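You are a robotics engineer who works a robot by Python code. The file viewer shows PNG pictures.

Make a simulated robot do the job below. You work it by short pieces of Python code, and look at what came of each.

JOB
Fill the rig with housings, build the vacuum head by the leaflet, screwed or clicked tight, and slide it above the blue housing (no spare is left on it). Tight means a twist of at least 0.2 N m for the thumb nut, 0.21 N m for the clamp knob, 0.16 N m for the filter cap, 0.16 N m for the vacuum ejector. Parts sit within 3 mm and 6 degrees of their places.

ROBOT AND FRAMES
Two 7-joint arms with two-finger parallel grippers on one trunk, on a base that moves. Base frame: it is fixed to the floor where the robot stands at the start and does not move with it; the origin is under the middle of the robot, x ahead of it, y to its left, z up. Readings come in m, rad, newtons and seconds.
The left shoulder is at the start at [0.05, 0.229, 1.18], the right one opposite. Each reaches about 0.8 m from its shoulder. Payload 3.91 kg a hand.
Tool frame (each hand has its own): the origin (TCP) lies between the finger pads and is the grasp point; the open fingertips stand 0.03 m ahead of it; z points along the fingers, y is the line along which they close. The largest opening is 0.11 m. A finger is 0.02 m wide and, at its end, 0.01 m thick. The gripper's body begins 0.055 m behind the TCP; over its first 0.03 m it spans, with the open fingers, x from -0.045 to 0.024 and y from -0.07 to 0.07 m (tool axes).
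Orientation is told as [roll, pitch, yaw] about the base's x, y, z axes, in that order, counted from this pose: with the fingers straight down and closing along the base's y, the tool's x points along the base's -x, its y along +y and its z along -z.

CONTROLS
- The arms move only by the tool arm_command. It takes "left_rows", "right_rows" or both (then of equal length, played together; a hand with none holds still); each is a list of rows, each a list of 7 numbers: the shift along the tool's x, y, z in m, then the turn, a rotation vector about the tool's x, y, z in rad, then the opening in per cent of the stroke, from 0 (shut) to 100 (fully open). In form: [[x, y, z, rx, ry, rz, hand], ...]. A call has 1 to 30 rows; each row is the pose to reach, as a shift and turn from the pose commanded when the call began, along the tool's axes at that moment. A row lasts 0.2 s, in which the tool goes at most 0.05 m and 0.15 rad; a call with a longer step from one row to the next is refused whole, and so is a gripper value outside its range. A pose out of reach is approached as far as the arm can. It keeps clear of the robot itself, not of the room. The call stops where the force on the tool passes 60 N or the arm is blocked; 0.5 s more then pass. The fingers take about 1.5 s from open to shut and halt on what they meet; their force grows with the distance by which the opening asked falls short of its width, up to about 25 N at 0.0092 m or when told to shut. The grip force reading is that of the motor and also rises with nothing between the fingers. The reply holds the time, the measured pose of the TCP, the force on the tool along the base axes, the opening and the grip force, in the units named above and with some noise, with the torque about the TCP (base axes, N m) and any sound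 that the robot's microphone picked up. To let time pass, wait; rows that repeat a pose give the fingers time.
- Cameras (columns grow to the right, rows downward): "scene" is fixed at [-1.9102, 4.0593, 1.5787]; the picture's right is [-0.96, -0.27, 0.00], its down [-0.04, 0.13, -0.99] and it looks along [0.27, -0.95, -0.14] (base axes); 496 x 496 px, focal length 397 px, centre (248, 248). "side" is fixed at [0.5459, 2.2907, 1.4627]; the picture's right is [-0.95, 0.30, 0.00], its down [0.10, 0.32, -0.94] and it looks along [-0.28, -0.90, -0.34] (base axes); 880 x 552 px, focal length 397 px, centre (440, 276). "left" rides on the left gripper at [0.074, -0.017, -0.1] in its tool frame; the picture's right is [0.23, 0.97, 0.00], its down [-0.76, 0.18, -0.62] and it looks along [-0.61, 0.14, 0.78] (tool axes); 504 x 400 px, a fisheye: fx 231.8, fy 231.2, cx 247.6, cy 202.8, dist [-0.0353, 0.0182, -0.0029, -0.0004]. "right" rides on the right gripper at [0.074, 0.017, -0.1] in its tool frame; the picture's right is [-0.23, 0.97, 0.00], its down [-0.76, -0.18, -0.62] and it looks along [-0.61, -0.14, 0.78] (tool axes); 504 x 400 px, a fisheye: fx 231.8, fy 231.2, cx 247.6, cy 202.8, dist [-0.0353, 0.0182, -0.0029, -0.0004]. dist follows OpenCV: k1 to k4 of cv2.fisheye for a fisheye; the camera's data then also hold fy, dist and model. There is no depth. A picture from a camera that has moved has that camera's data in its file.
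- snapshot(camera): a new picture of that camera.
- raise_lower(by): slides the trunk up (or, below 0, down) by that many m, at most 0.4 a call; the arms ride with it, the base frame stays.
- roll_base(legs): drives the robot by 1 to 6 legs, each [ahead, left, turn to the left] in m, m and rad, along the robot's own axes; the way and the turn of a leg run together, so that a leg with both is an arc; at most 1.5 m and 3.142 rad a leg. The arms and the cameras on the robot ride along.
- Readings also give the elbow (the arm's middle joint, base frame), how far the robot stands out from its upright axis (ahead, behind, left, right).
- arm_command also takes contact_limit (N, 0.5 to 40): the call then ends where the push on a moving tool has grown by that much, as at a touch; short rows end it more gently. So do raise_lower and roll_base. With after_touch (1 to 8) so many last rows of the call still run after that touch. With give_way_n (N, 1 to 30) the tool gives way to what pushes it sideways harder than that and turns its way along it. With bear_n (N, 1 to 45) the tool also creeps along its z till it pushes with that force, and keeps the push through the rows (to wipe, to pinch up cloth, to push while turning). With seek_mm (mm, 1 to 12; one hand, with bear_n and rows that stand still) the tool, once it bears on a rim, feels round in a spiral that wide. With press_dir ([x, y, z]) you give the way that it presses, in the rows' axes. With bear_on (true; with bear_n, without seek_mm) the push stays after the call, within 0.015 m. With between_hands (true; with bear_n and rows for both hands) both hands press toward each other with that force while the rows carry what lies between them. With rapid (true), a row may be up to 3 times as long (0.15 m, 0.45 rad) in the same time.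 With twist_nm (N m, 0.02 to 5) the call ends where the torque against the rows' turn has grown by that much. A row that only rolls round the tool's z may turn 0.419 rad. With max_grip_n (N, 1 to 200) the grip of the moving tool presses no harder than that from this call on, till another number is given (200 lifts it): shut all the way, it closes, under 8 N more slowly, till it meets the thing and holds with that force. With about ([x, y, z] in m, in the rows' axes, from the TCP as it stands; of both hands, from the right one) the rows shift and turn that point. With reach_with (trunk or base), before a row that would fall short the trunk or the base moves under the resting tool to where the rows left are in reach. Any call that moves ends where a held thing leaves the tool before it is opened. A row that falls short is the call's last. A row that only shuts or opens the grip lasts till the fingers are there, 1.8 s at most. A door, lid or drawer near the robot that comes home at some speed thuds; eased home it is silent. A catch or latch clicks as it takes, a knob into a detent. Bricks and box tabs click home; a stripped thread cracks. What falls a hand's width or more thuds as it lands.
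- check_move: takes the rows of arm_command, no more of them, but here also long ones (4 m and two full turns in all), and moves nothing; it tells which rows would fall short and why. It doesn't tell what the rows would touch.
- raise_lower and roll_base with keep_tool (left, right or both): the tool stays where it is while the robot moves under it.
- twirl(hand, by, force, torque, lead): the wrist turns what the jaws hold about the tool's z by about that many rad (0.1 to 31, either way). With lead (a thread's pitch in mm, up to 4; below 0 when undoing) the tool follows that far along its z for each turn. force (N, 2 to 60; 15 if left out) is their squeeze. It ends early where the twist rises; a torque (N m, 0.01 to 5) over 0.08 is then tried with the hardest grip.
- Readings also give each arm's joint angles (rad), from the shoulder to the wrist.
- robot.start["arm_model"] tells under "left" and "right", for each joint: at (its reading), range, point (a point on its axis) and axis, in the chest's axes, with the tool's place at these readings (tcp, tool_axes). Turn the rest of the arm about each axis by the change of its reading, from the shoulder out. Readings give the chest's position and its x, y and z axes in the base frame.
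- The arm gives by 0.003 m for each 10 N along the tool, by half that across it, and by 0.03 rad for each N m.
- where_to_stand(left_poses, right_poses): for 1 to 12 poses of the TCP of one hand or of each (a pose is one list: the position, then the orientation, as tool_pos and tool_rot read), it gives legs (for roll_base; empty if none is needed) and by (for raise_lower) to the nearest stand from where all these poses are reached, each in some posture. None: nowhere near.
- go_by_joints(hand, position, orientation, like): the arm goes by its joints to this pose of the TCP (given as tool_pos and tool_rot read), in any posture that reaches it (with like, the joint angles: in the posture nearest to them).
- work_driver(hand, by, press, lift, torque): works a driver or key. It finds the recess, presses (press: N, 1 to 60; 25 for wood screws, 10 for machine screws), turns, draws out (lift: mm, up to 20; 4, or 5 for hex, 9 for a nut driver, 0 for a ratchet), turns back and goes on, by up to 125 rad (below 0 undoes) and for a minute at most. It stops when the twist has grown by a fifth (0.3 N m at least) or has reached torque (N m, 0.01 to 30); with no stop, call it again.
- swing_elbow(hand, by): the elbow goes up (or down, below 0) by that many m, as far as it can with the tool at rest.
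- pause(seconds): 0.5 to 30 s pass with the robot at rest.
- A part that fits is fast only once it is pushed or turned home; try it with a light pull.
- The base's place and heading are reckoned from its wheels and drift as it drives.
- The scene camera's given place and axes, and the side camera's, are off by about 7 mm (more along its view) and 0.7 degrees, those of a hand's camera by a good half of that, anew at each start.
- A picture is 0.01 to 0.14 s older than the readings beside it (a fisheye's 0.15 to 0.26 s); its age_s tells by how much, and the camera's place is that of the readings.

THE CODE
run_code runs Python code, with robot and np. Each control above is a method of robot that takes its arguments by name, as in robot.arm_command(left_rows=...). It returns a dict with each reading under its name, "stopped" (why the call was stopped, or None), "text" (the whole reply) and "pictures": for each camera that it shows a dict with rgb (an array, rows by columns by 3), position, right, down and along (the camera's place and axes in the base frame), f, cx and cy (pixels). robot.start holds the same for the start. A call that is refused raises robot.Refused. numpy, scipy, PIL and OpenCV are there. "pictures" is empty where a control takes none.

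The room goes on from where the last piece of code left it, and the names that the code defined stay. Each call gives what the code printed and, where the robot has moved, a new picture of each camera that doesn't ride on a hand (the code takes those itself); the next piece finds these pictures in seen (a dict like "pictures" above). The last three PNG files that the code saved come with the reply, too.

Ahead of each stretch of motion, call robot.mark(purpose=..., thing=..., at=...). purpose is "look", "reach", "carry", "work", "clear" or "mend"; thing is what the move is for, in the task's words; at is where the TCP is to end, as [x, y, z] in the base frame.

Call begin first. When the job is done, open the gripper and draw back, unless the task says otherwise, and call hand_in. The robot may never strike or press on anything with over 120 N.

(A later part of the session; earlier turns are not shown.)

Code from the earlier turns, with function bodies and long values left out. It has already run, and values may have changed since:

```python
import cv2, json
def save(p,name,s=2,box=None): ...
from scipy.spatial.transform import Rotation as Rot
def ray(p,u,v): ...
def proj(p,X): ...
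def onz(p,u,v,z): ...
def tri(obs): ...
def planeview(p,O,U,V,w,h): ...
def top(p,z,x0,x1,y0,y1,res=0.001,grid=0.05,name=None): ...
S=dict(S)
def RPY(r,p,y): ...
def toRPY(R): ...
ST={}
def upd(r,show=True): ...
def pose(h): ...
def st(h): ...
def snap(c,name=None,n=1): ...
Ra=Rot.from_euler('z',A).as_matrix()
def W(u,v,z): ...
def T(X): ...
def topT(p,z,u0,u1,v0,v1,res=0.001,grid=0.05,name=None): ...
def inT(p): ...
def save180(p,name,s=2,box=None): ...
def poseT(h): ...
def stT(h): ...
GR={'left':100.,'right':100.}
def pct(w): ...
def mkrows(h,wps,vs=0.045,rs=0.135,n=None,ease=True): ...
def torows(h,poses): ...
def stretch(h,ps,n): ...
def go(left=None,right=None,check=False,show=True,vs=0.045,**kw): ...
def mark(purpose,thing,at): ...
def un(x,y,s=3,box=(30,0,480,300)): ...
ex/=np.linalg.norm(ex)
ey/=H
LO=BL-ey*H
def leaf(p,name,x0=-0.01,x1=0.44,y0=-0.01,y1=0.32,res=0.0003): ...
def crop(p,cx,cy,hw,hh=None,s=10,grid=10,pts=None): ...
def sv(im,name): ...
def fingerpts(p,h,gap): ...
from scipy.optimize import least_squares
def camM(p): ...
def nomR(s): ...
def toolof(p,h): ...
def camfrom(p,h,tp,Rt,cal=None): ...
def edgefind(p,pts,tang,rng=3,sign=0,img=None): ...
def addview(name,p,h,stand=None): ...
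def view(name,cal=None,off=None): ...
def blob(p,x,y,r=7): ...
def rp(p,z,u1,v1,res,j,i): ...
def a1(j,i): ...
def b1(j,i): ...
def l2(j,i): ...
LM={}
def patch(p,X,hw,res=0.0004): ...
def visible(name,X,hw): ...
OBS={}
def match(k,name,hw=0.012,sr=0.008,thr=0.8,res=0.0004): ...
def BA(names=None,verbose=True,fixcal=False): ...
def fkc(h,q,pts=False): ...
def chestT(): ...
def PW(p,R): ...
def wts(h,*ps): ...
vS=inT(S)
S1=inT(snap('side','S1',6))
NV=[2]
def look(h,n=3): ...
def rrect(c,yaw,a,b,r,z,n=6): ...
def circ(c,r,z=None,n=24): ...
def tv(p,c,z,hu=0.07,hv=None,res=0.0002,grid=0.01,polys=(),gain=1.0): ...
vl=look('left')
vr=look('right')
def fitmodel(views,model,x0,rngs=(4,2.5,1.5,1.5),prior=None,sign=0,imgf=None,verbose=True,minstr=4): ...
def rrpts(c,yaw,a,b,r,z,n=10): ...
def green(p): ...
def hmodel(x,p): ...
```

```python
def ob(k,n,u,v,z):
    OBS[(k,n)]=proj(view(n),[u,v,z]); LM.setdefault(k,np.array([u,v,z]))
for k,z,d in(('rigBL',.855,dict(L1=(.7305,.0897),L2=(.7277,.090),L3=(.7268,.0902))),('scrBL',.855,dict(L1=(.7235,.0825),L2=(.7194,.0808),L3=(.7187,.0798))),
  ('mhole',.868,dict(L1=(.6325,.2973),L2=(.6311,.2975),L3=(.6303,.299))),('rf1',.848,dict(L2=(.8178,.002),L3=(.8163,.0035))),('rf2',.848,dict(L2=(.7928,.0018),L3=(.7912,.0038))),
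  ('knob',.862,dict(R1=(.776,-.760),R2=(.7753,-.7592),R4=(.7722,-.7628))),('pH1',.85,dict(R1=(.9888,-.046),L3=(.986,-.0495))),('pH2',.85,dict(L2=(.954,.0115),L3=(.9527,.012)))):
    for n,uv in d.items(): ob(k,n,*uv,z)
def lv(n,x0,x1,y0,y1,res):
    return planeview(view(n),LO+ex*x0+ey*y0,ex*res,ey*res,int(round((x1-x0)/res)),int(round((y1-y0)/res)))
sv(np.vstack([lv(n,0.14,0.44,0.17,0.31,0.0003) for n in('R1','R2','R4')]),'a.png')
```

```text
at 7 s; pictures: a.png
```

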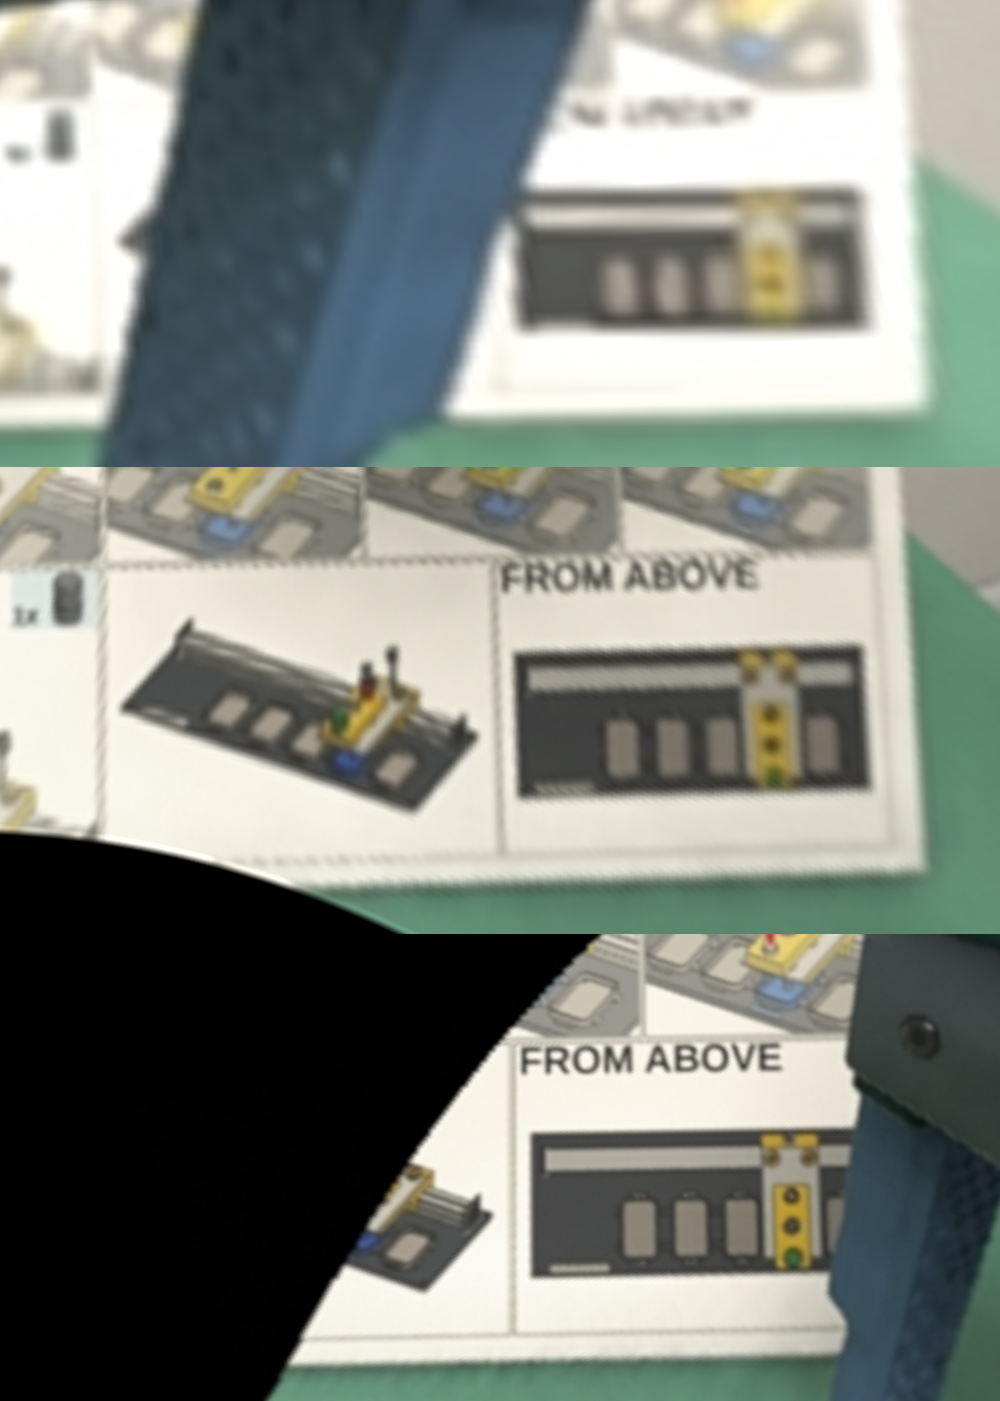

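```python
def lob(k,n,j,i,row):
    X=LO+ex*(0.14+j*0.0003)+ey*(0.17+(i-row*467)*0.0003); OBS[(k,n)]=proj(view(n),X); LM.setdefault(k,X)
for k,d in dict(lf1=[(518,328),(517,798),(531,1277)],lf2=[(621,285),(622,748),(639,1229)],lf3=[(672,285),(673,747),(691,1229)],lf4=[(771,283),(771,744),(792,1225)],lf5=[(749,48),(757,506),(779,990)],lf6=[None,(414,812),(425,1291)],lf7=[(870,328),(873,790),None],lf8=[(60,137),(68,598),None]).items():
    for row,(n,ji) in enumerate(zip(('R1','R2','R4'),d)):
        if ji: lob(k,n,*ji,row)
lm=BA()
for k in('rigBL','mhole','rf1','knob','pH1','pH2','ph1','lab','tb0','tb3','tf2'): print(k,LM[k])
for n,x0 in(('L3',(0.7665,0.2412,0.03)),('R4',(0.736,-0.6525,-1.25))):
    fitmodel([view(n)],hmodel,[*x0,0.097,0.06,0.011,0.862],prior=[1,1,1,1,1,.002,1e-6],imgf=green)
```

```text
cal {'left': array([-0.0013,  0.0009, -0.0013,  0.005 ,  0.002 ,  0.0042]), 'right': array([-0.001 , -0.0038,  0.0044, -0.0067,  0.011 , -0.0056])} 
sd [0.0003 0.0003 0.0005 0.0014 0.002  0.0015 0.0003 0.0002 0.0005 0.0013 0.0019 0.0015] 
g [ 0.0093  0.0227 -0.0626  0.0454  0.0249 -0.0001] so {0: array([0.0015, 0.0009, 0.0062]), 1: array([ 0.,  0., -0.])}
fleft 8 rms 0.29 max 0.63 
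sleft 8 rms 0.18 max 0.36 
fright 8 rms 0.47 max 0.81 
sright 8 rms 0.16 max 0.25 
L0 7 rms 0.09 max 0.17 [-0.0003  0.0002 -0.      0.0002  0.0006 -0.0008]
R0 19 rms 0.12 max 0.37 [ 0.0003 -0.0002  0.0001  0.0005 -0.0006  0.0003]
L1 21 rms 0.11 max 0.29 [-0.001   0.0004  0.0004 -0.0002  0.0023 -0.0007]
R1 23 rms 0.17 max 0.57 [-0.0002  0.0003 -0.0001  0.0005 -0.0004 -0.0014]
L2 7 rms 0.10 max 0.23 [ 0.0004 -0.0001 -0.0002 -0.0001 -0.0004 -0.0001]
R2 9 rms 0.10 max 0.21 [-0.0005 -0.0007 -0.0002 -0.0017  0.0011  0.0007]
L3 7 rms 0.05 max 0.12 [ 0.0003 -0.0006  0.     -0.0011 -0.0007  0.001 ]
R4 7 rms 0.08 max 0.18 [ 0.001   0.0007 -0.      0.0011 -0.0008  0.0001]
rigBL [0.7269 0.0903 0.8567]
mhole [0.6303 0.2982 0.8683]
rf1 [0.817  0.0024 0.848 ]
knob [ 0.7736 -0.7628  0.8603]
pH1 [ 0.9843 -0.0478  0.8515]
pH2 [0.9522 0.0123 0.8507]
ph1 [0.938  0.0943 0.8498]
lab [0.505  0.0069 0.8591]
tb0 [ 0.6239 -0.0907  0.8615]
tb3 [ 0.6255 -0.3453  0.8605]
tf2 [ 0.5144 -0.2628  0.8607]
fit [0.7674 0.2404 0.0352 0.0983 0.0616 0.0128 0.862 ] med res 0.14 67
fit [ 0.7374 -0.6523 -1.2566  0.0991  0.0623  0.0131  0.862 ] med res 0.09 67
at 7 s; pictures: none, as the robot has not moved
```

```python
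CUR={}
def measT(h):
    p,R=pose(h); return T(p),Ra.T@R
def poseT(h): return CUR[h] if h in CUR else measT(h)
def useview(n):
    v=view(n); CUR[v['h']]=(v['tp'],v['tR']); return v
def look(h,n=3):
    NV[0]+=1; name=h[0].upper()+str(NV[0])
    robot.snapshot(camera=h)
    addview(name,inT(snap(h,None,n+1)),h); print('view',name); v=useview(name); v['name']=name; return v
def stT(h):
    p,R=measT(h)
    print(h,'t',ST['t'],'pT',p,'rT',toRPY(R).round(3),'F',T(ST[h+'_ft_force']).round(1),'M',T(ST[h+'_moment']).round(2),'gap',ST[h+'_finger_gap'],'gf',ST[h+'_grasp_force'],'q',ST[h+'_joint angles'],'el',T(ST[h+'_elbow']).round(2))
def go(left=None,right=None,check=False,show=True,vs=0.045,**kw):
    d={h:mkrows(h,w,vs) for h,w in(('left',left),('right',right)) if w}
    n=max(len(v) for v in d.values())
    d={h:stretch(h,v,n) for h,v in d.items()}
    if check:
        r=robot.check_move(**{h+'_rows':torows(h,v[:30] if n<=30 else v[1::2]) for h,v in d.items()}); print(n,'rows:',r['text']); return r
    for i in range(0,n,30):
        r=upd(robot.arm_command(**{h+'_rows':torows(h,v[i:i+30]) for h,v in d.items()},**kw))
        for h,v in d.items():
            e=v[i:i+30][-1]; GR[h]=e[2]
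            if r.get('stopped') or any(k in kw for k in('bear_n','give_way_n','reach_with')) or np.linalg.norm(measT(h)[0]-e[0])>0.006: CUR.pop(h,None)
            else: CUR[h]=(e[0],e[1])
        if r.get('stopped'): break
    if show:
        for h in d: stT(h)
    return r
def upd(r,show=True):
    for k,v in r.items():
        if k not in('pictures','text'): ST[k]=v
    ST['last']=r
    if show:
        if r.get('stopped'): print('STOPPED:',r['stopped'])
        known=('t:','left_','right_','trunk','robot x','stands','chest','at ','left joints allow','right joints allow')
        ex_=[l for l in r['text'].split('\n') if not l.startswith(known)]
        if ex_: print(' | '.join(ex_))
    return r
useview('L3');useview('R4')
Rl=RPY(0,0,0.035);Rr=RPY(0,0,-1.2566)
mark('reach','blue housing and grey housing',(0.7374,-0.6523,0.880))
go(left=[((0.7674,0.2404,0.90),Rl,74),((0.7674,0.2404,0.880),Rl,70,0.012)],right=[((0.7374,-0.6523,0.90),Rr,74),((0.7374,-0.6523,0.880),Rr,70,0.012)])
go(left=[(None,None,0)],right=[(None,None,0)],max_grip_n=15)
vl=look('left');vr=look('right')
xl=fitmodel([vl],hmodel,[0.7674,0.2404,0.035,0.098,0.0615,0.0128,0.862],prior=[1,1,1,1,1,.0002,1e-6],imgf=green)
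xr=fitmodel([vr],hmodel,[0.7374,-0.6523,-1.2566,0.098,0.0615,0.0128,0.862],prior=[1,1,1,1,1,.0002,1e-6],imgf=green)
print(vl['tp'],vr['tp'])
sv(np.hstack([tv(vl,xl,0.862,polys=[rrect(xl,xl[2],*xl[3:])]),tv(vr,xr,0.862,gain=1.4,polys=[rrect(xr,xr[2],*xr[3:])])]),'a.png')
def raw(*vs,s=1.6): return np.hstack([cv2.resize(x['rgb'][:300][::-1,::-1],None,fx=s,fy=s,interpolation=cv2.INTER_CUBIC) for x in vs])
sv(raw(vl,vr),'b.png')
```

```text
left t 8.4 pT [0.7655 0.2403 0.8808] rT [0.006 0.005 0.037] F [0.  0.6 0.5] M [-0.02 -0.03  0.01] gap 0.0772 gf 0.1 q [1.445, 1.016, -1.744, 1.424, 1.539, -1.292, 0.45] el [0.5  0.34 1.16]
right t 8.4 pT [ 0.7369 -0.6524  0.8802] rT [ 0.001  0.001 -1.253] F [-0.  -0.5  3.1] M [-0.02  0.14 -0.02] gap 0.0774 gf 0.0 q [1.314, 1.208, -1.581, 1.29, -1.59, 1.306, -1.796] el [ 0.45 -0.66  1.15]
left t 9.5 pT [0.7656 0.2402 0.8807] rT [0.006 0.003 0.037] F [-0.4 -1.2  0.8] M [-0.03 -0.   -0.02] gap 0.0627 gf 14.9 q [1.443, 1.018, -1.742, 1.424, 1.539, -1.292, 0.449] el [0.49 0.34 1.15]
right t 9.5 pT [ 0.737  -0.6524  0.8802] rT [ 0.001  0.001 -1.253] F [-0.1  0.2  2.3] M [-0.03  0.04  0.01] gap 0.0624 gf 14.7 q [1.314, 1.208, -1.58, 1.29, -1.59, 1.306, -1.798] el [ 0.45 -0.66  1.15]
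view L5
view R6
fit [0.7667 0.2397 0.0345 0.0978 0.0613 0.0127 0.862 ] med res 0.14 60
fit [ 0.737  -0.6515 -1.2521  0.0981  0.0617  0.0132  0.862 ] med res 0.21 67
[0.7672 0.2398 0.8803] [ 0.7374 -0.653   0.8804]
at 10 s; pictures: scene, side, a.png, b.png
```

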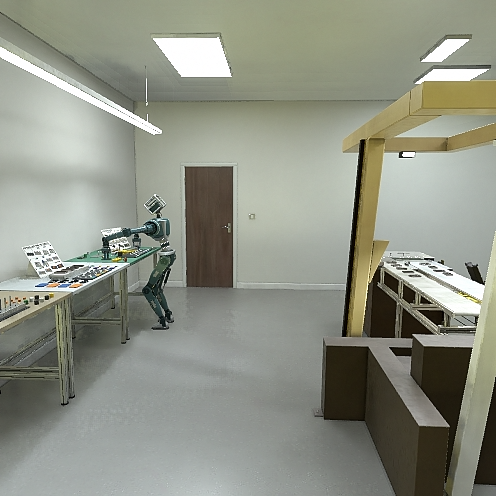

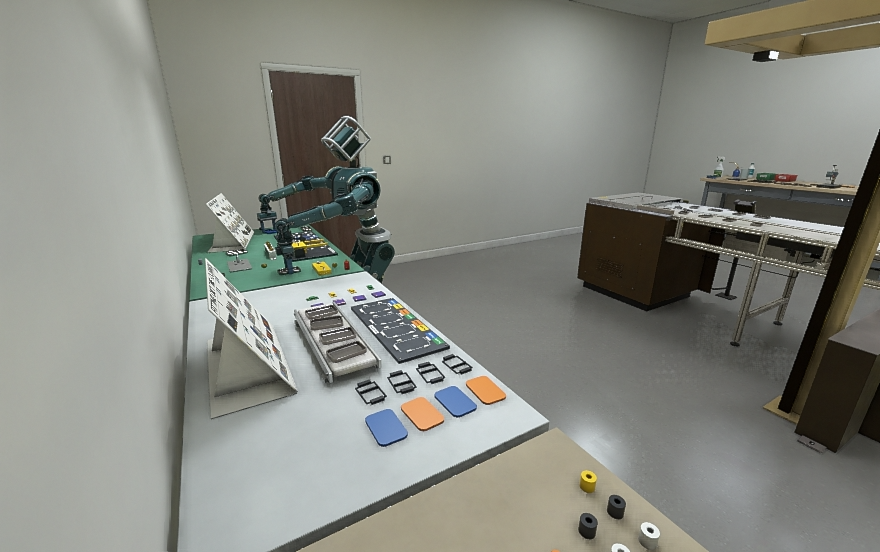

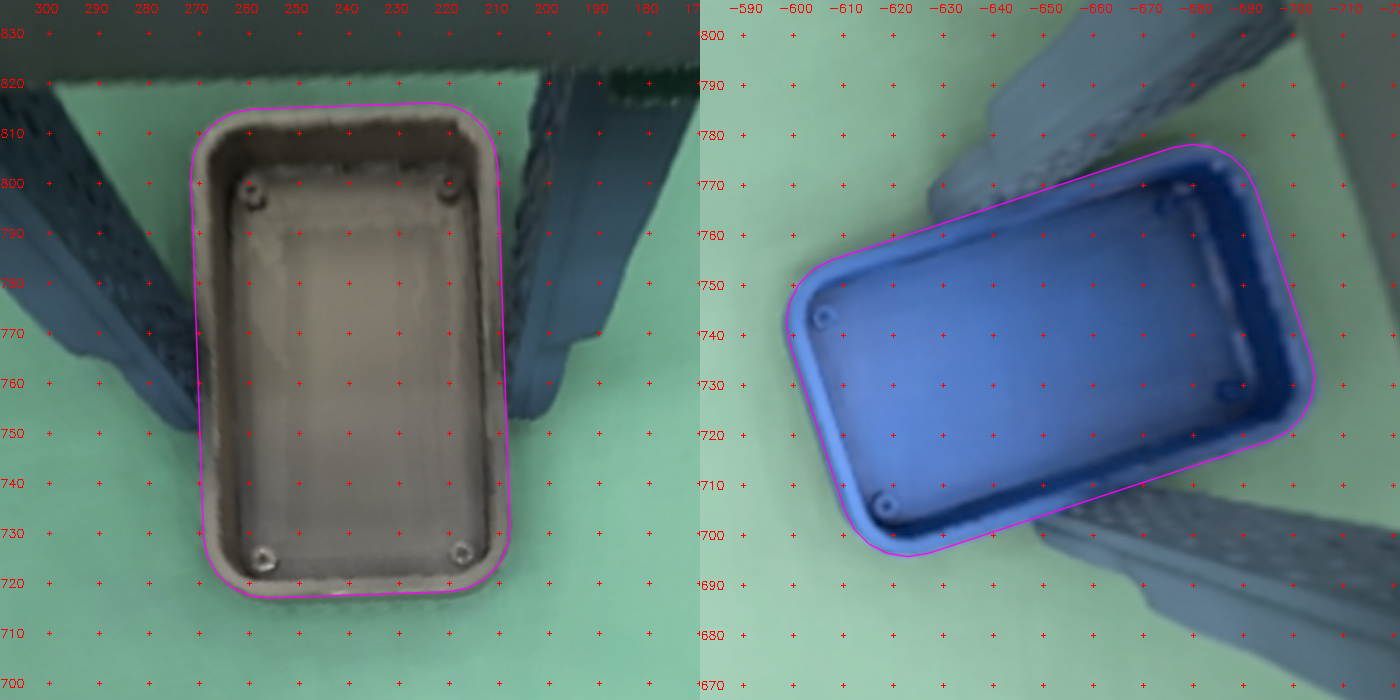

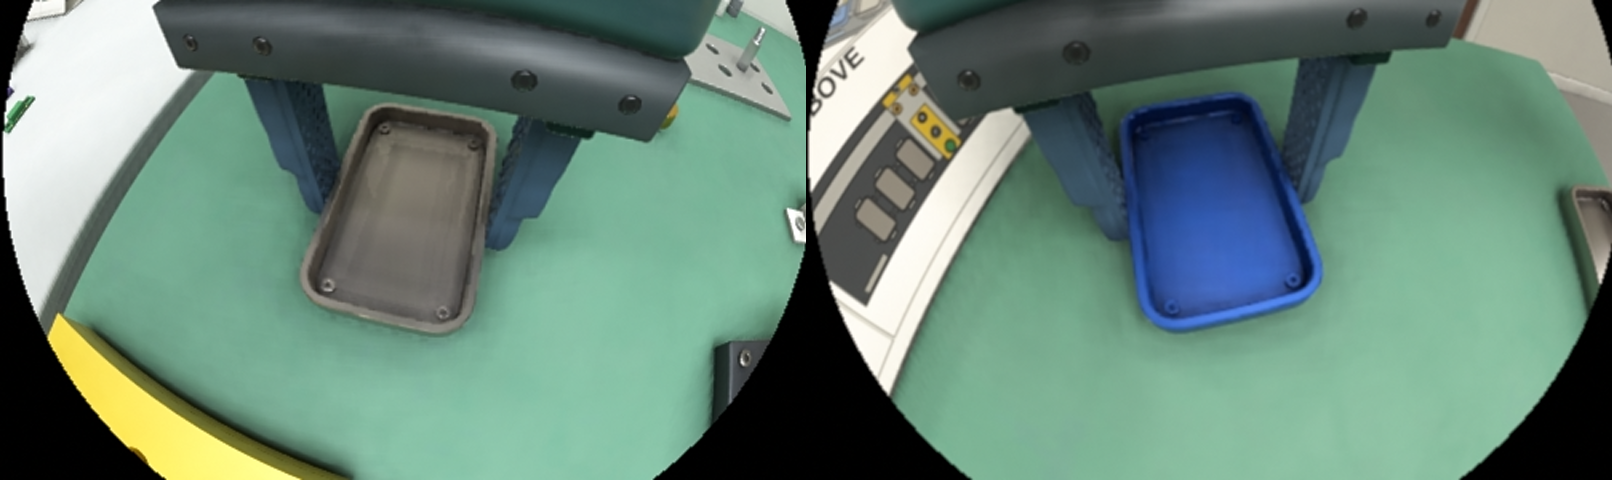

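```python
def inhand(v,X,yaw):
    return v['tR'].T@(np.array(X)-v['tp']), v['tR'].T@Rot.from_euler('z',yaw).as_matrix()
HELD={'left':inhand(vl,[xl[0],xl[1],0.85],xl[2]),'right':inhand(vr,[xr[0],xr[1],0.85],xr[2])}
def forobj(h,X,yaw):
    t,Rr_=HELD[h]; R=Rot.from_euler('z',yaw).as_matrix()@Rr_.T; return np.array(X)-R@t,R
mid=[(LM['sb%d'%i]+LM['sf%d'%i])/2 for i in range(4)]; print(mid,[ (LM['tb%d'%i]+LM['tf%d'%i])/2 for i in(0,1,2,4)])
cu=np.polyfit(np.arange(4)+.5,[m[0] for m in mid],1); cv_=np.polyfit(np.arange(4)+.5,[m[1] for m in mid],1); print(cu,cv_)
NEST=[np.array([np.polyval(cu,i),np.polyval(cv_,i),0.858]) for i in range(5)]; RY=float(-cu[0]/cv_[0]); print(NEST,RY)
pl,Rl=forobj('left',NEST[1]+[0,0,0.03],RY); pr,Rr=forobj('right',NEST[3]+[0,0,0.03],RY)
wl=[((0.765,0.238,0.92),None,0),((0.72,0.20,0.975),None,0),((0.60,0.08,0.99),Rl,0),((0.575,-0.09,0.98),Rl,0),((0.571,-0.165,0.945),Rl,0),(pl,Rl,0,0.02)]
wr=[((0.736,-0.652,0.92),None,0),((0.68,-0.60,0.96),RPY(0,0,-1.0),0),((0.58,-0.37,0.95),Rr,0),(pr,Rr,0,0.02)]
go(left=wl,right=wr,check=True)
```

```text
[array([ 0.5696, -0.1341,  0.8611]), array([ 0.5701, -0.2187,  0.8616]), array([ 0.5706, -0.3035,  0.8613]), array([ 0.5711, -0.3885,  0.8605])] [array([ 0.5692, -0.0909,  0.8613]), array([ 0.5696, -0.1763,  0.8611]), array([ 0.5697, -0.2616,  0.8609]), array([ 0.5711, -0.4309,  0.8602])]
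[0.0005 0.5694] [-0.0848 -0.0916]
[array([ 0.5694, -0.0916,  0.858 ]), array([ 0.5699, -0.1764,  0.858 ]), array([ 0.5704, -0.2612,  0.858 ]), array([ 0.5709, -0.346 ,  0.858 ]), array([ 0.5714, -0.4308,  0.858 ])] 0.005965872581155927
15 rows: every row is in reach
at 10 s; pictures: scene, side
```

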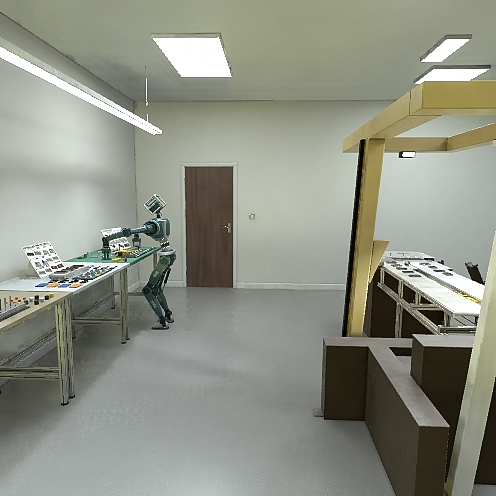

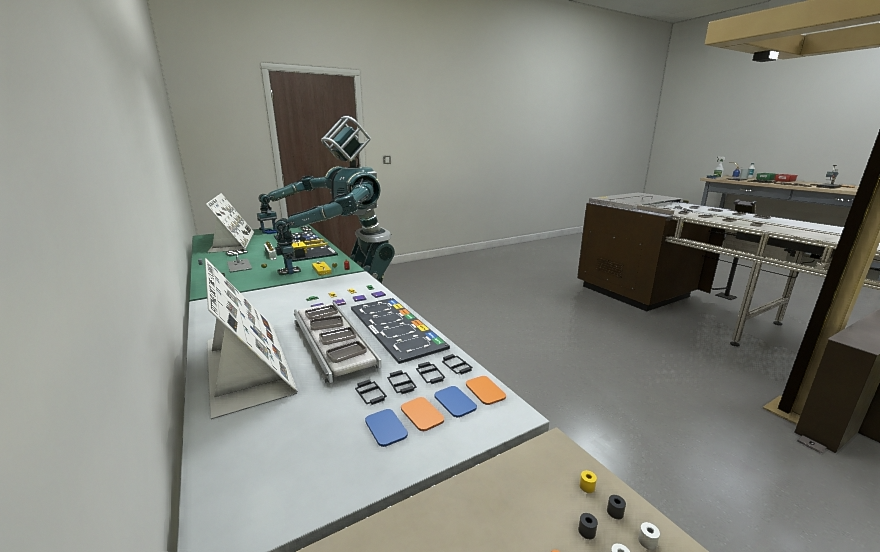

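```python
wr=[((0.736,-0.652,0.92),None,0),((0.68,-0.60,0.97),RPY(0,0,-1.0),0),((0.58,-0.38,0.96),Rr,0),(pr,Rr,0,0.02)]
mark('carry','blue housing and grey housing',pr)
go(left=wl,right=wr)
vl=look('left');vr=look('right')
def nestpoly(i,z=0.858): return rrect(NEST[i],RY,0.101,0.064,0.013,z)
sv(np.vstack([tv(v,NEST[i],0.858,0.075,0.15,res=0.00022,polys=[nestpoly(j) for j in range(5)]) for v,i in((vl,1),(vr,3))]),'a.png')
sv(raw(vl,vr),'b.png')
```

```text
left t 13.4 pT [ 0.5699 -0.1752  0.9187] rT [0.006 0.007 0.009] F [ 0.5 -0.2 -0.5] M [ 0.03 -0.01  0.02] gap 0.0627 gf 14.3 q [1.527, 0.164, -1.756, 1.986, 1.461, -1.419, 1.836] el [0.63 0.11 1.16]
right t 13.4 pT [ 0.5728 -0.3457  0.918 ] rT [-0.001  0.    -0.   ] F [ 1.1  0.7 -0.1] M [ 0.01 -0.02  0.05] gap 0.0624 gf 14.4 q [1.398, 1.04, -1.667, 2.388, -1.812, 1.47, -1.77] el [ 0.5  -0.63  1.14]
view L7
view R8
at 13 s; pictures: scene, side, a.png, b.png
```

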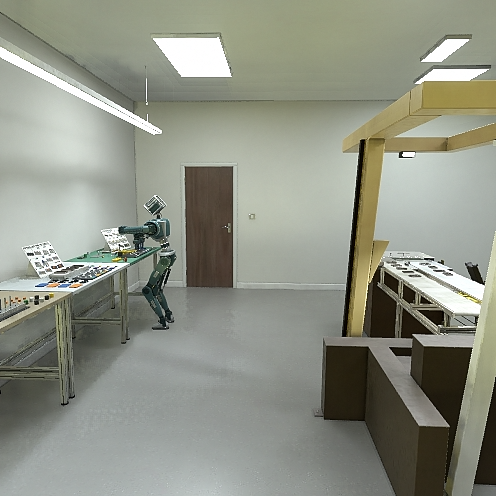

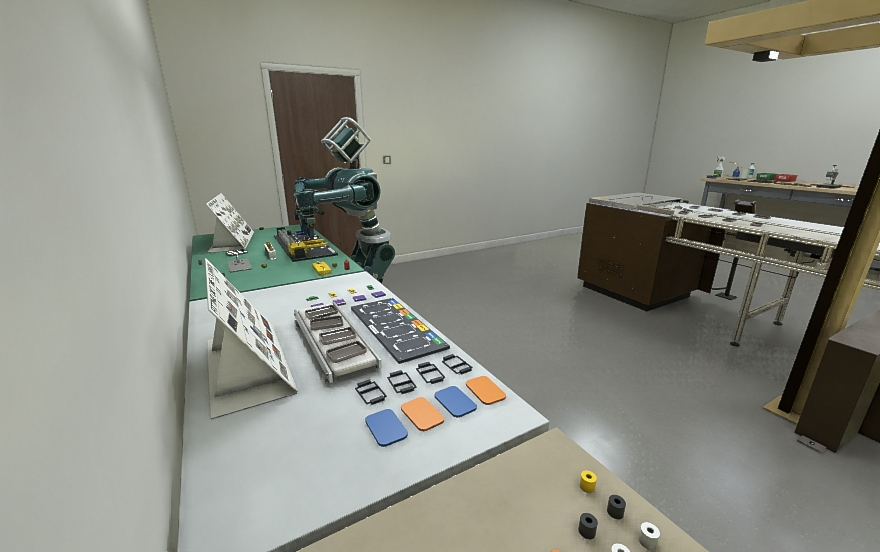

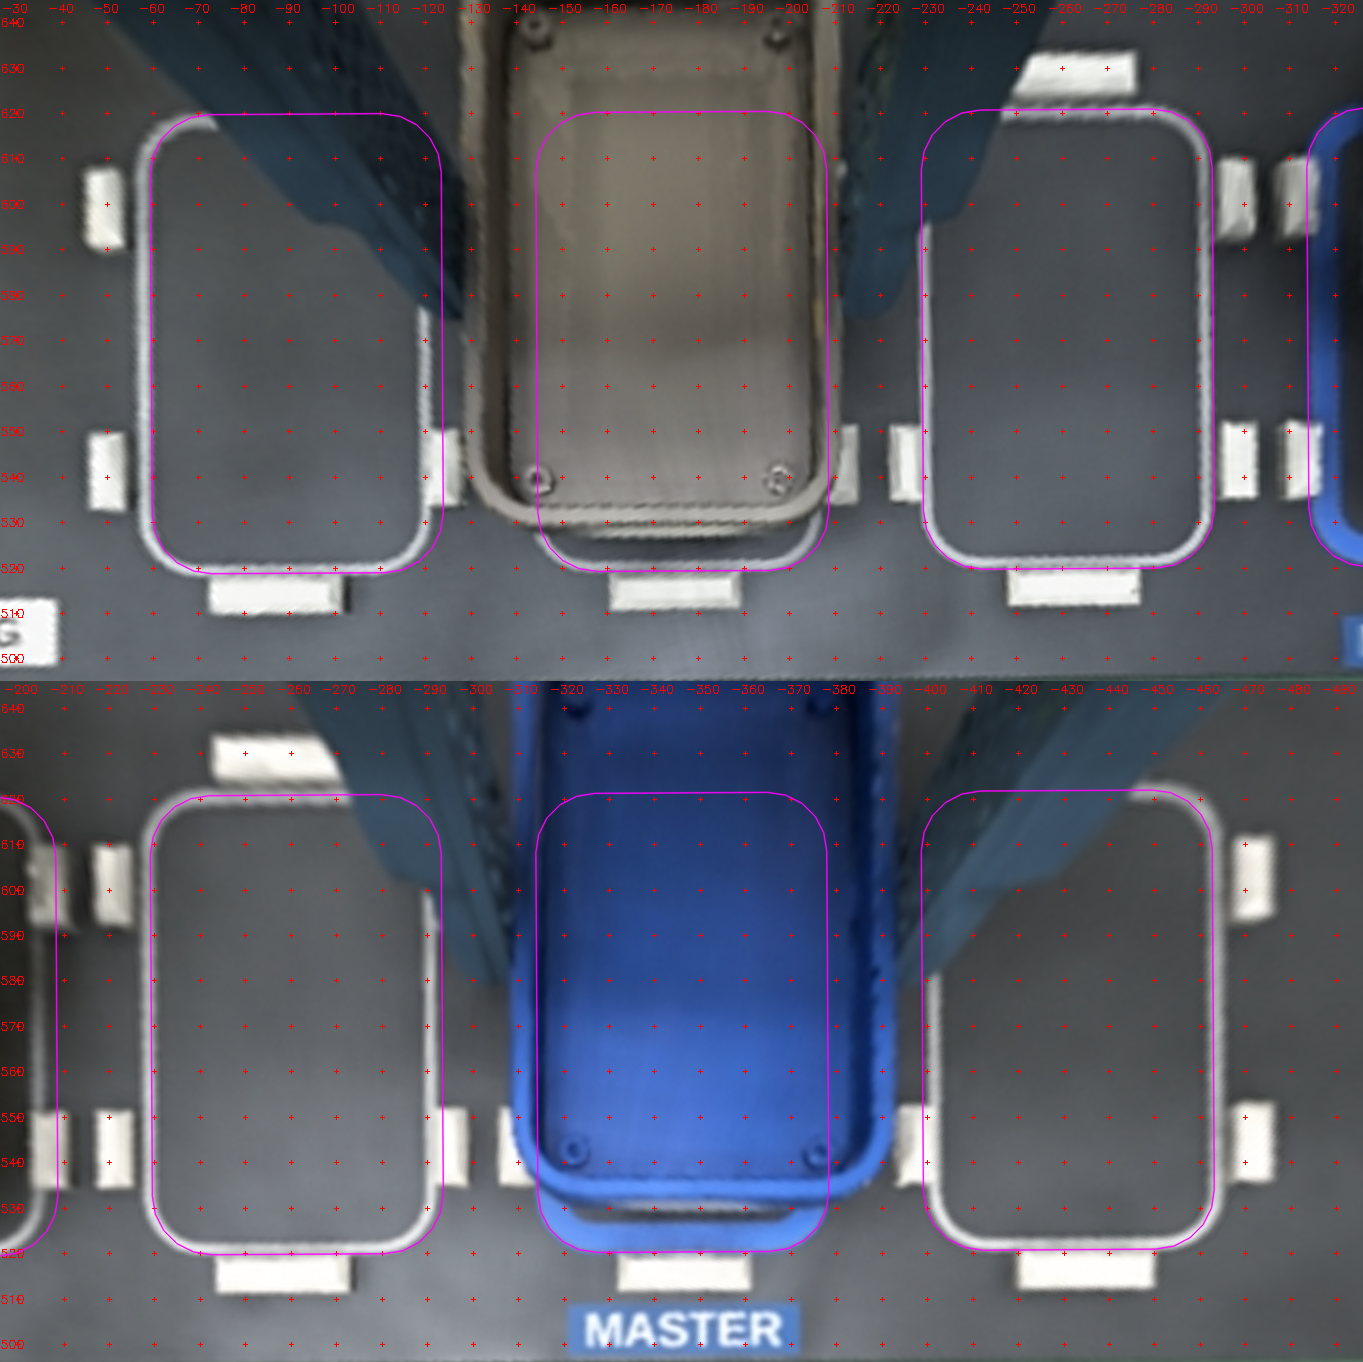

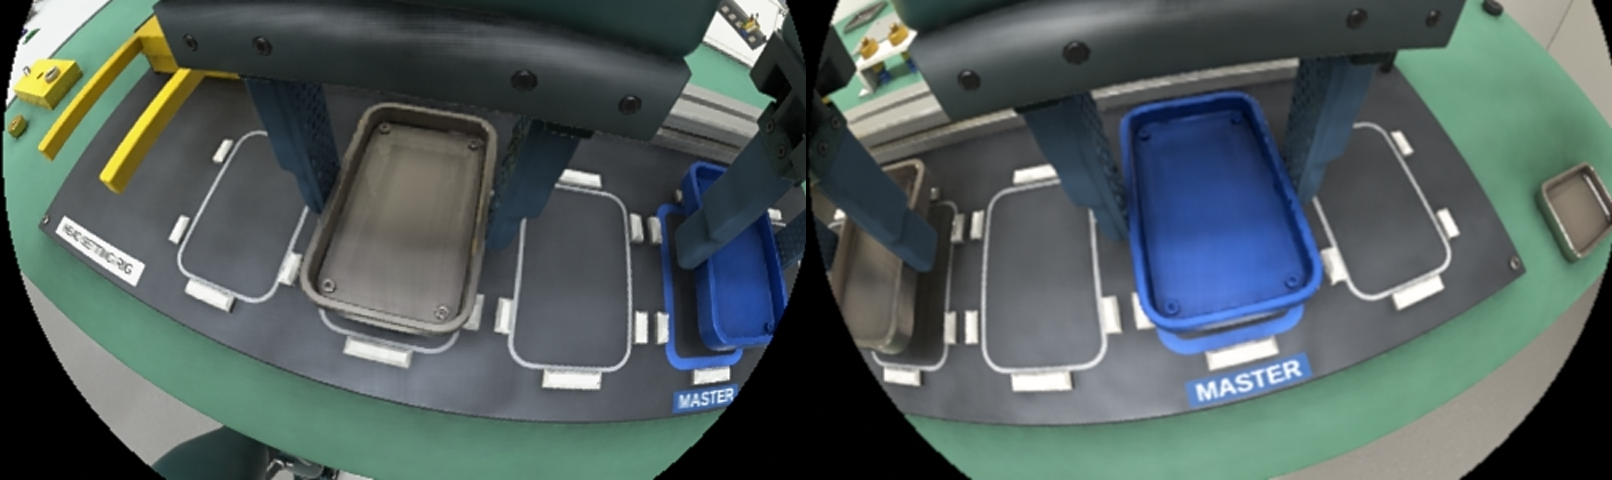

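```python
def gray(p): return p['rgb'].astype(float).mean(2)
def fitnests(v,idx,ref,x0=None,umax=0.1,fix=False):
    def model(x,p):
        Ps=[];Ts=[]
        for i in idx:
            c=np.array(x[:2])+(i-ref)*0.085*np.array([np.sin(x[2]),-np.cos(x[2])])
            a,b=rrpts(c,x[2],x[4],x[5],x[6],x[3]); keep=rrpts((0,0),0,.095,.058,.011,0)[0][:,0]<umax
            Ps.append(a[keep]);Ts.append(b[keep])
        return np.vstack(Ps),np.vstack(Ts)
    x0=x0 if x0 is not None else [*NEST[ref][:2],RY]
    return fitmodel([v],model,[*x0,0.862,0.0955,0.058,0.011],rngs=(4,3,1.5,1.2),prior=[1,1,1,1e-5 if fix else 1,.001,.001,.001],sign=-1,imgf=gray,minstr=12)
nl=fitnests(vl,[0,2],1,[0.569,-0.175,0.01]); nr=fitnests(vr,[2,4],3)
def nestpolys(x,ref): return [rrect(np.array(x[:2])+(i-ref)*0.085*np.array([np.sin(x[2]),-np.cos(x[2])]),x[2],x[4],x[5],x[6],x[3]) for i in range(5)]
sv(np.vstack([tv(v,x,x[3],0.075,0.15,res=0.00022,polys=nestpolys(x,i)) for v,x,i in((vl,nl,1),(vr,nr,3))]),'a.png')
print(vl['tp'],toRPY(vl['tR']),vr['tp'],toRPY(vr['tR']),HELD)
```

```text
fit [ 0.5693 -0.1749  0.0106  0.8598  0.0994  0.0631  0.0119] med res 0.11 94
fit [ 0.5703 -0.3458  0.0053  0.8607  0.0998  0.0633  0.0122] med res 0.12 90
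[ 0.5705 -0.1756  0.9187] [0.0058 0.0062 0.0092] [ 0.5733 -0.3456  0.9188] [-0.0027 -0.0005 -0.0027] {'left': (array([ 0.0004, -0.0002,  0.0303]), array([[-1.    , -0.0032,  0.0049],
       [-0.0031,  1.    ,  0.0056],
       [-0.0049,  0.0056, -1.    ]])), 'right': (array([0.0015, 0.0001, 0.0304]), array([[-1.    ,  0.0001,  0.0012],
       [ 0.0001,  1.    ,  0.0005],
       [-0.0012,  0.0005, -1.    ]]))}
at 13 s; pictures: a.png
```

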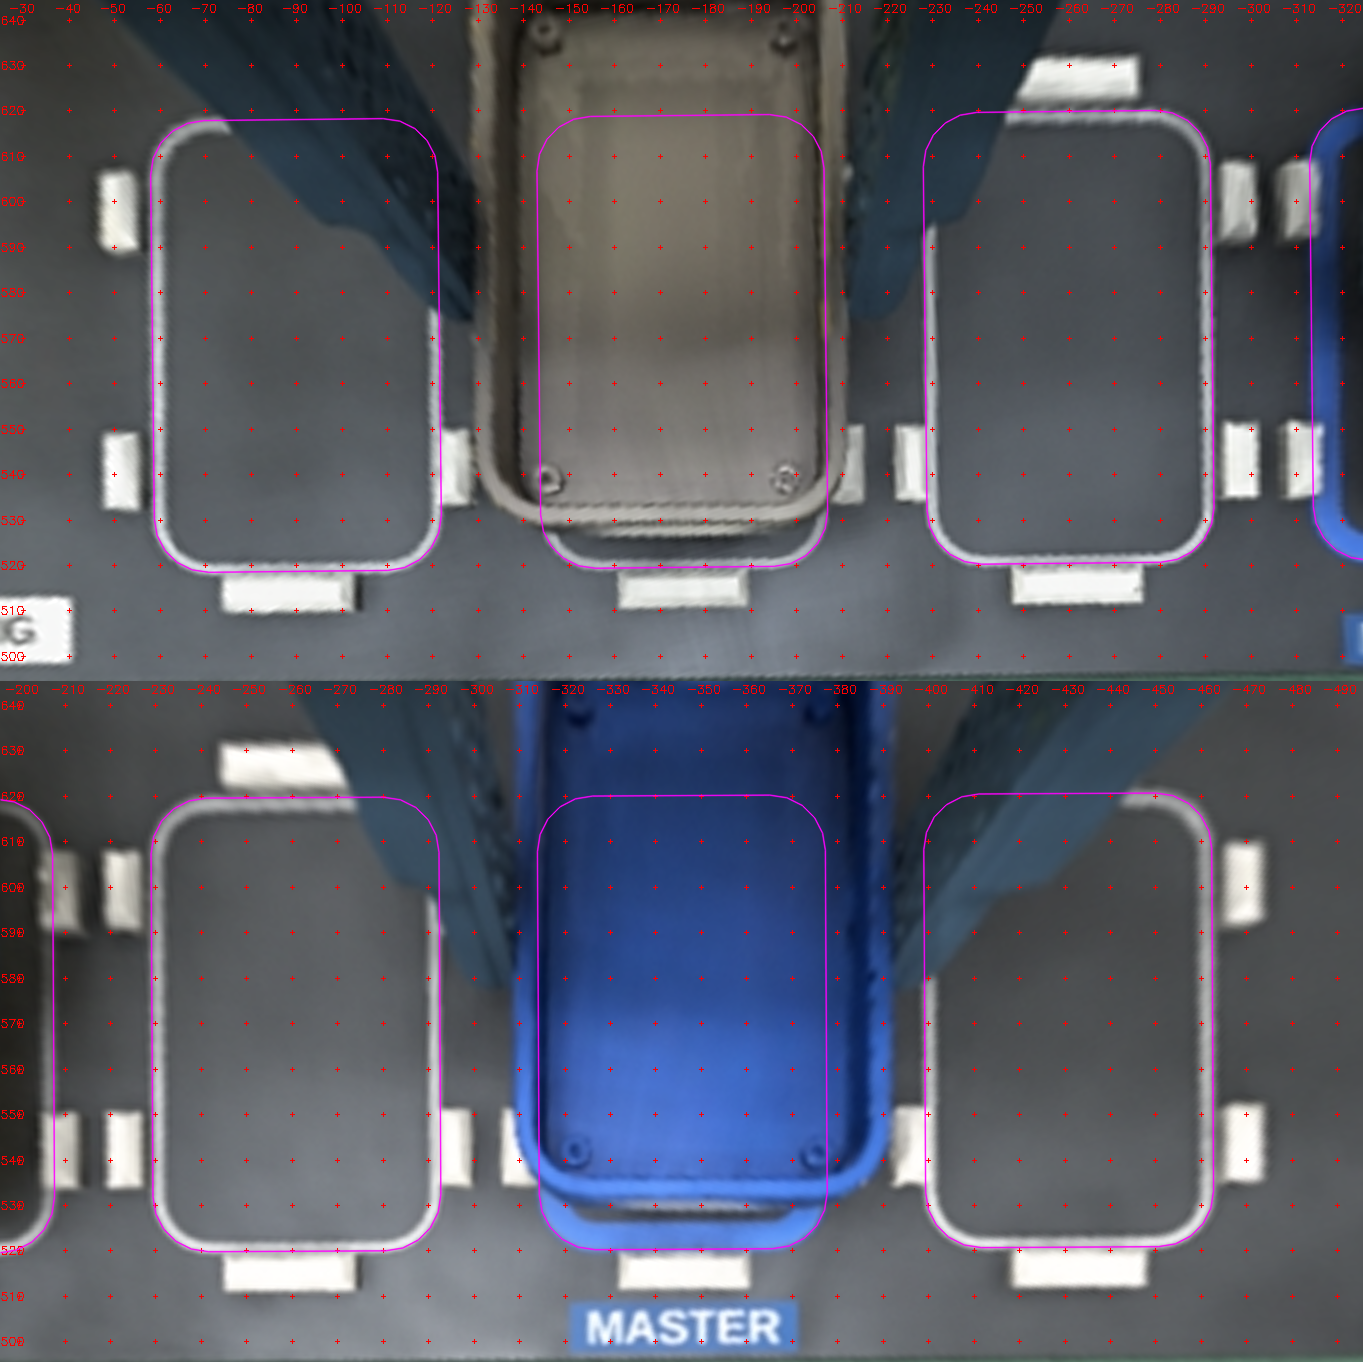

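```python
for h in HELD: HELD[h]=(HELD[h][0]+[-0.0006,0,0],HELD[h][1])
pl,Rl=forobj('left',[nl[0],nl[1],0.860],nl[2]); pr,Rr=forobj('right',[nr[0],nr[1],0.860],nr[2])
dz=lambda z:np.array([0,0,z])
go(left=[(pl+dz(.012),Rl,0,0.01)],right=[(pr+dz(.012),Rr,0,0.01)],show=False)
go(left=[(pl+dz(-.001),Rl,0,0.003)],right=[(pr+dz(-.001),Rr,0,0.003)],contact_limit=5)
vl=look('left');vr=look('right')
sv(np.vstack([tv(v,x,0.866,0.075,0.12,res=0.0002,grid=0,gain=1.3) for v,x,i in((vl,nl,1),(vr,nr,3))]),'a.png')
```

```text
STOPPED: stopped in row 5 (right hand): the force on the tool changed by as much as was asked; the commanded pose now lies on the row's line, as far along as the tool got
stopped in row 5 (right hand): the force on the tool changed by as much as was asked; the commanded pose now lies on the row's line, as far along as the tool got
left t 16.0 pT [ 0.568  -0.1745  0.892 ] rT [0.007 0.007 0.01 ] F [ 0.1 -0.6 -1.2] M [-0.04 -0.01  0.01] gap 0.0627 gf 15.0 q [1.478, 0.159, -1.801, 1.97, 1.396, -1.386, 1.84] el [0.63 0.11 1.14]
right t 16.0 pT [ 0.5694 -0.3465  0.8924] rT [0.004 0.    0.008] F [ 1.   3.4 -0.8] M [ 0.07 -0.01  0.01] gap 0.0624 gf 13.8 q [1.335, 1.038, -1.705, 2.368, -1.895, 1.422, -1.782] el [ 0.49 -0.63  1.13]
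view L9
view R10
at 16 s; pictures: scene, side, a.png
```

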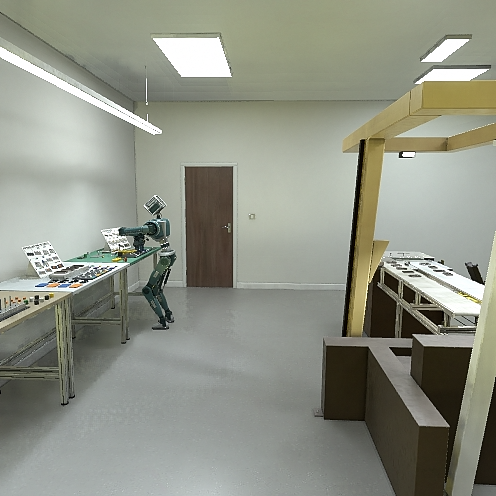

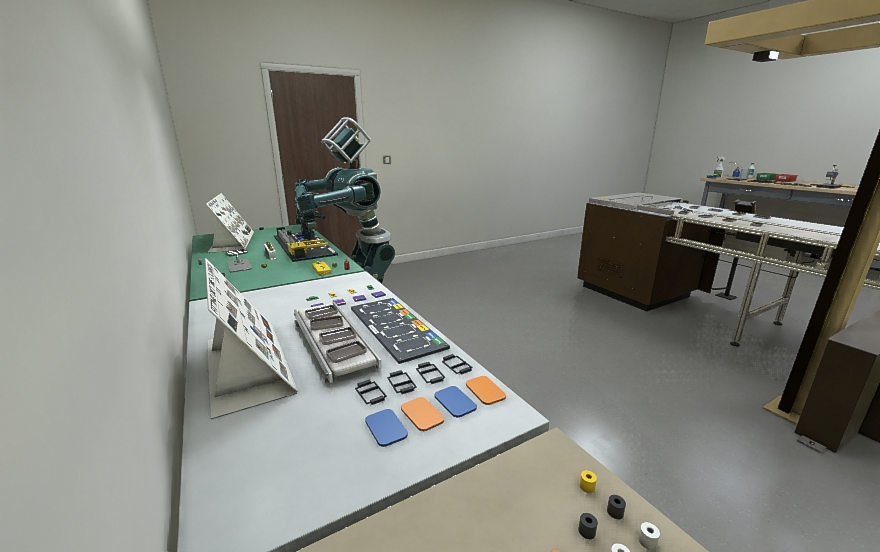

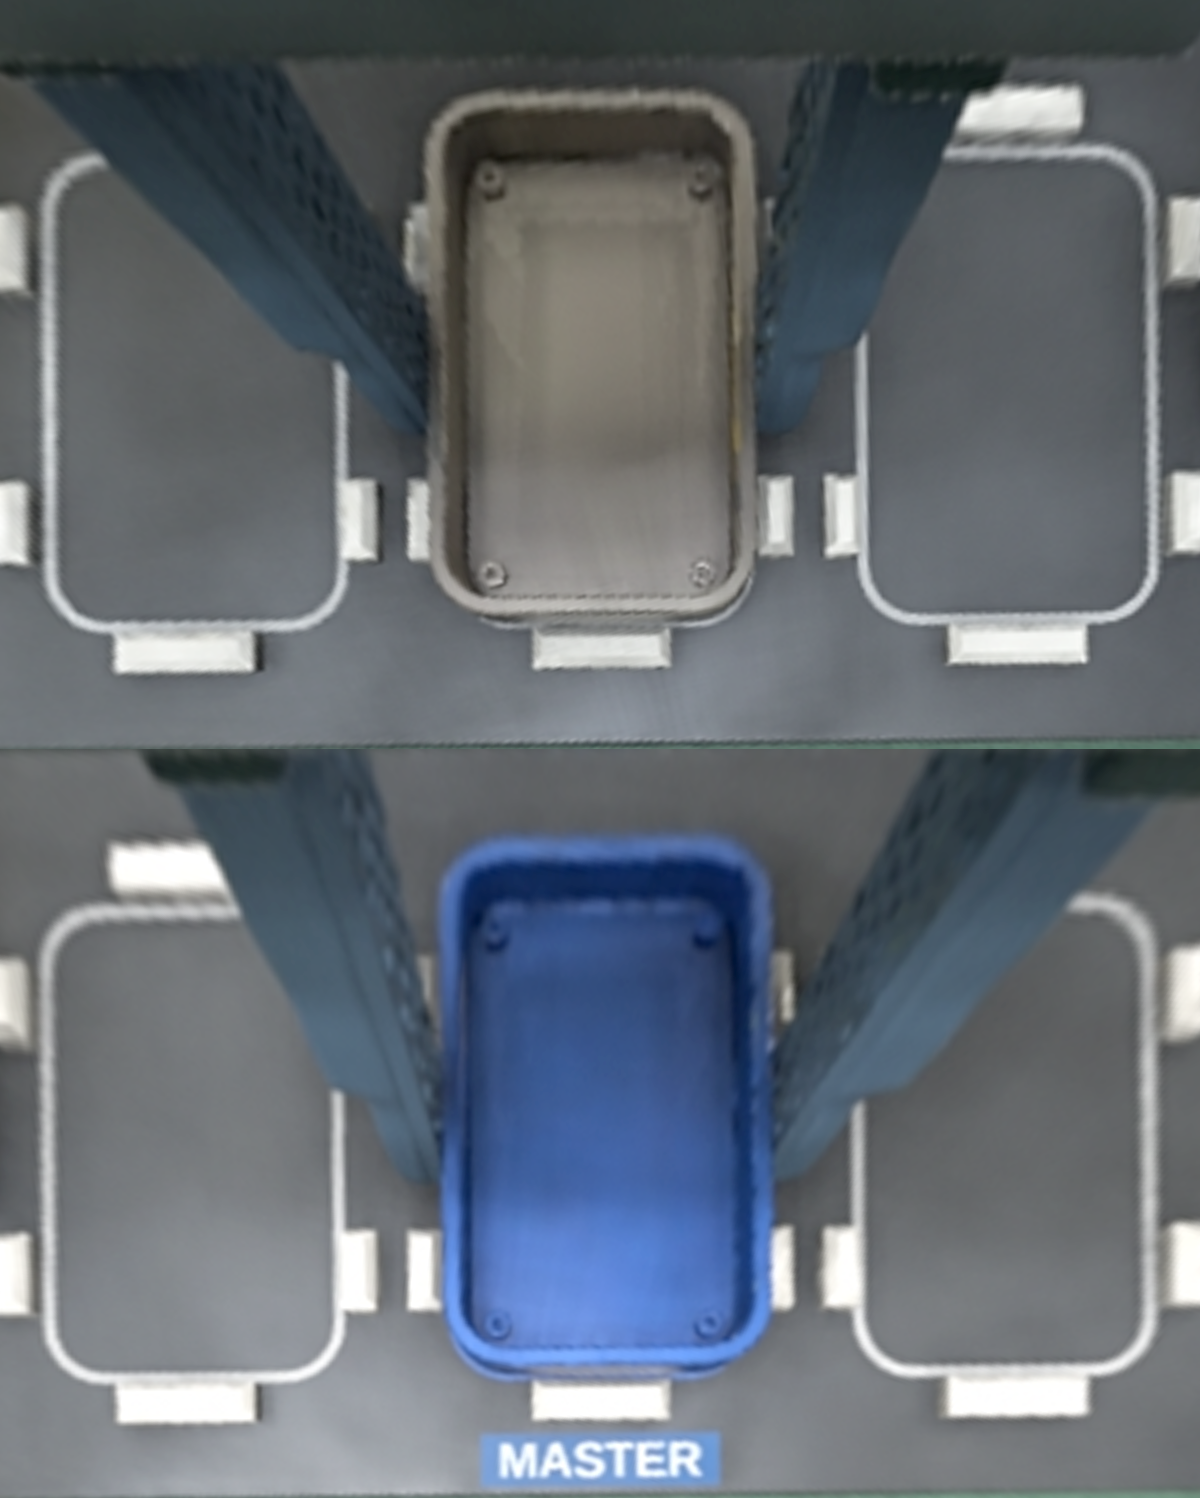

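```python
def rel(h,du=0,dv=0,dz_=0): return poseT(h)[0]+np.array([du,dv,dz_])
go(left=[(rel('left',0,-.0003,-.0025),None,0,0.0013)],right=[(rel('right',0,.0006,-.0025),None,0,0.0013)])
```

```text
left t 16.5 pT [ 0.568  -0.1745  0.8919] rT [0.007 0.007 0.01 ] F [-1.7  0.4  4. ] M [-0.02  0.09  0.03] gap 0.0627 gf 14.5 q [1.477, 0.159, -1.801, 1.967, 1.398, -1.386, 1.836] el [0.63 0.11 1.14]
right t 16.5 pT [ 0.5694 -0.3463  0.8923] rT [0.001 0.    0.008] F [-0.  -0.6  6. ] M [-0.07  0.08  0.03] gap 0.0624 gf 15.0 q [1.335, 1.035, -1.705, 2.367, -1.899, 1.424, -1.78] el [ 0.49 -0.63  1.13]
at 17 s; pictures: scene, side
```

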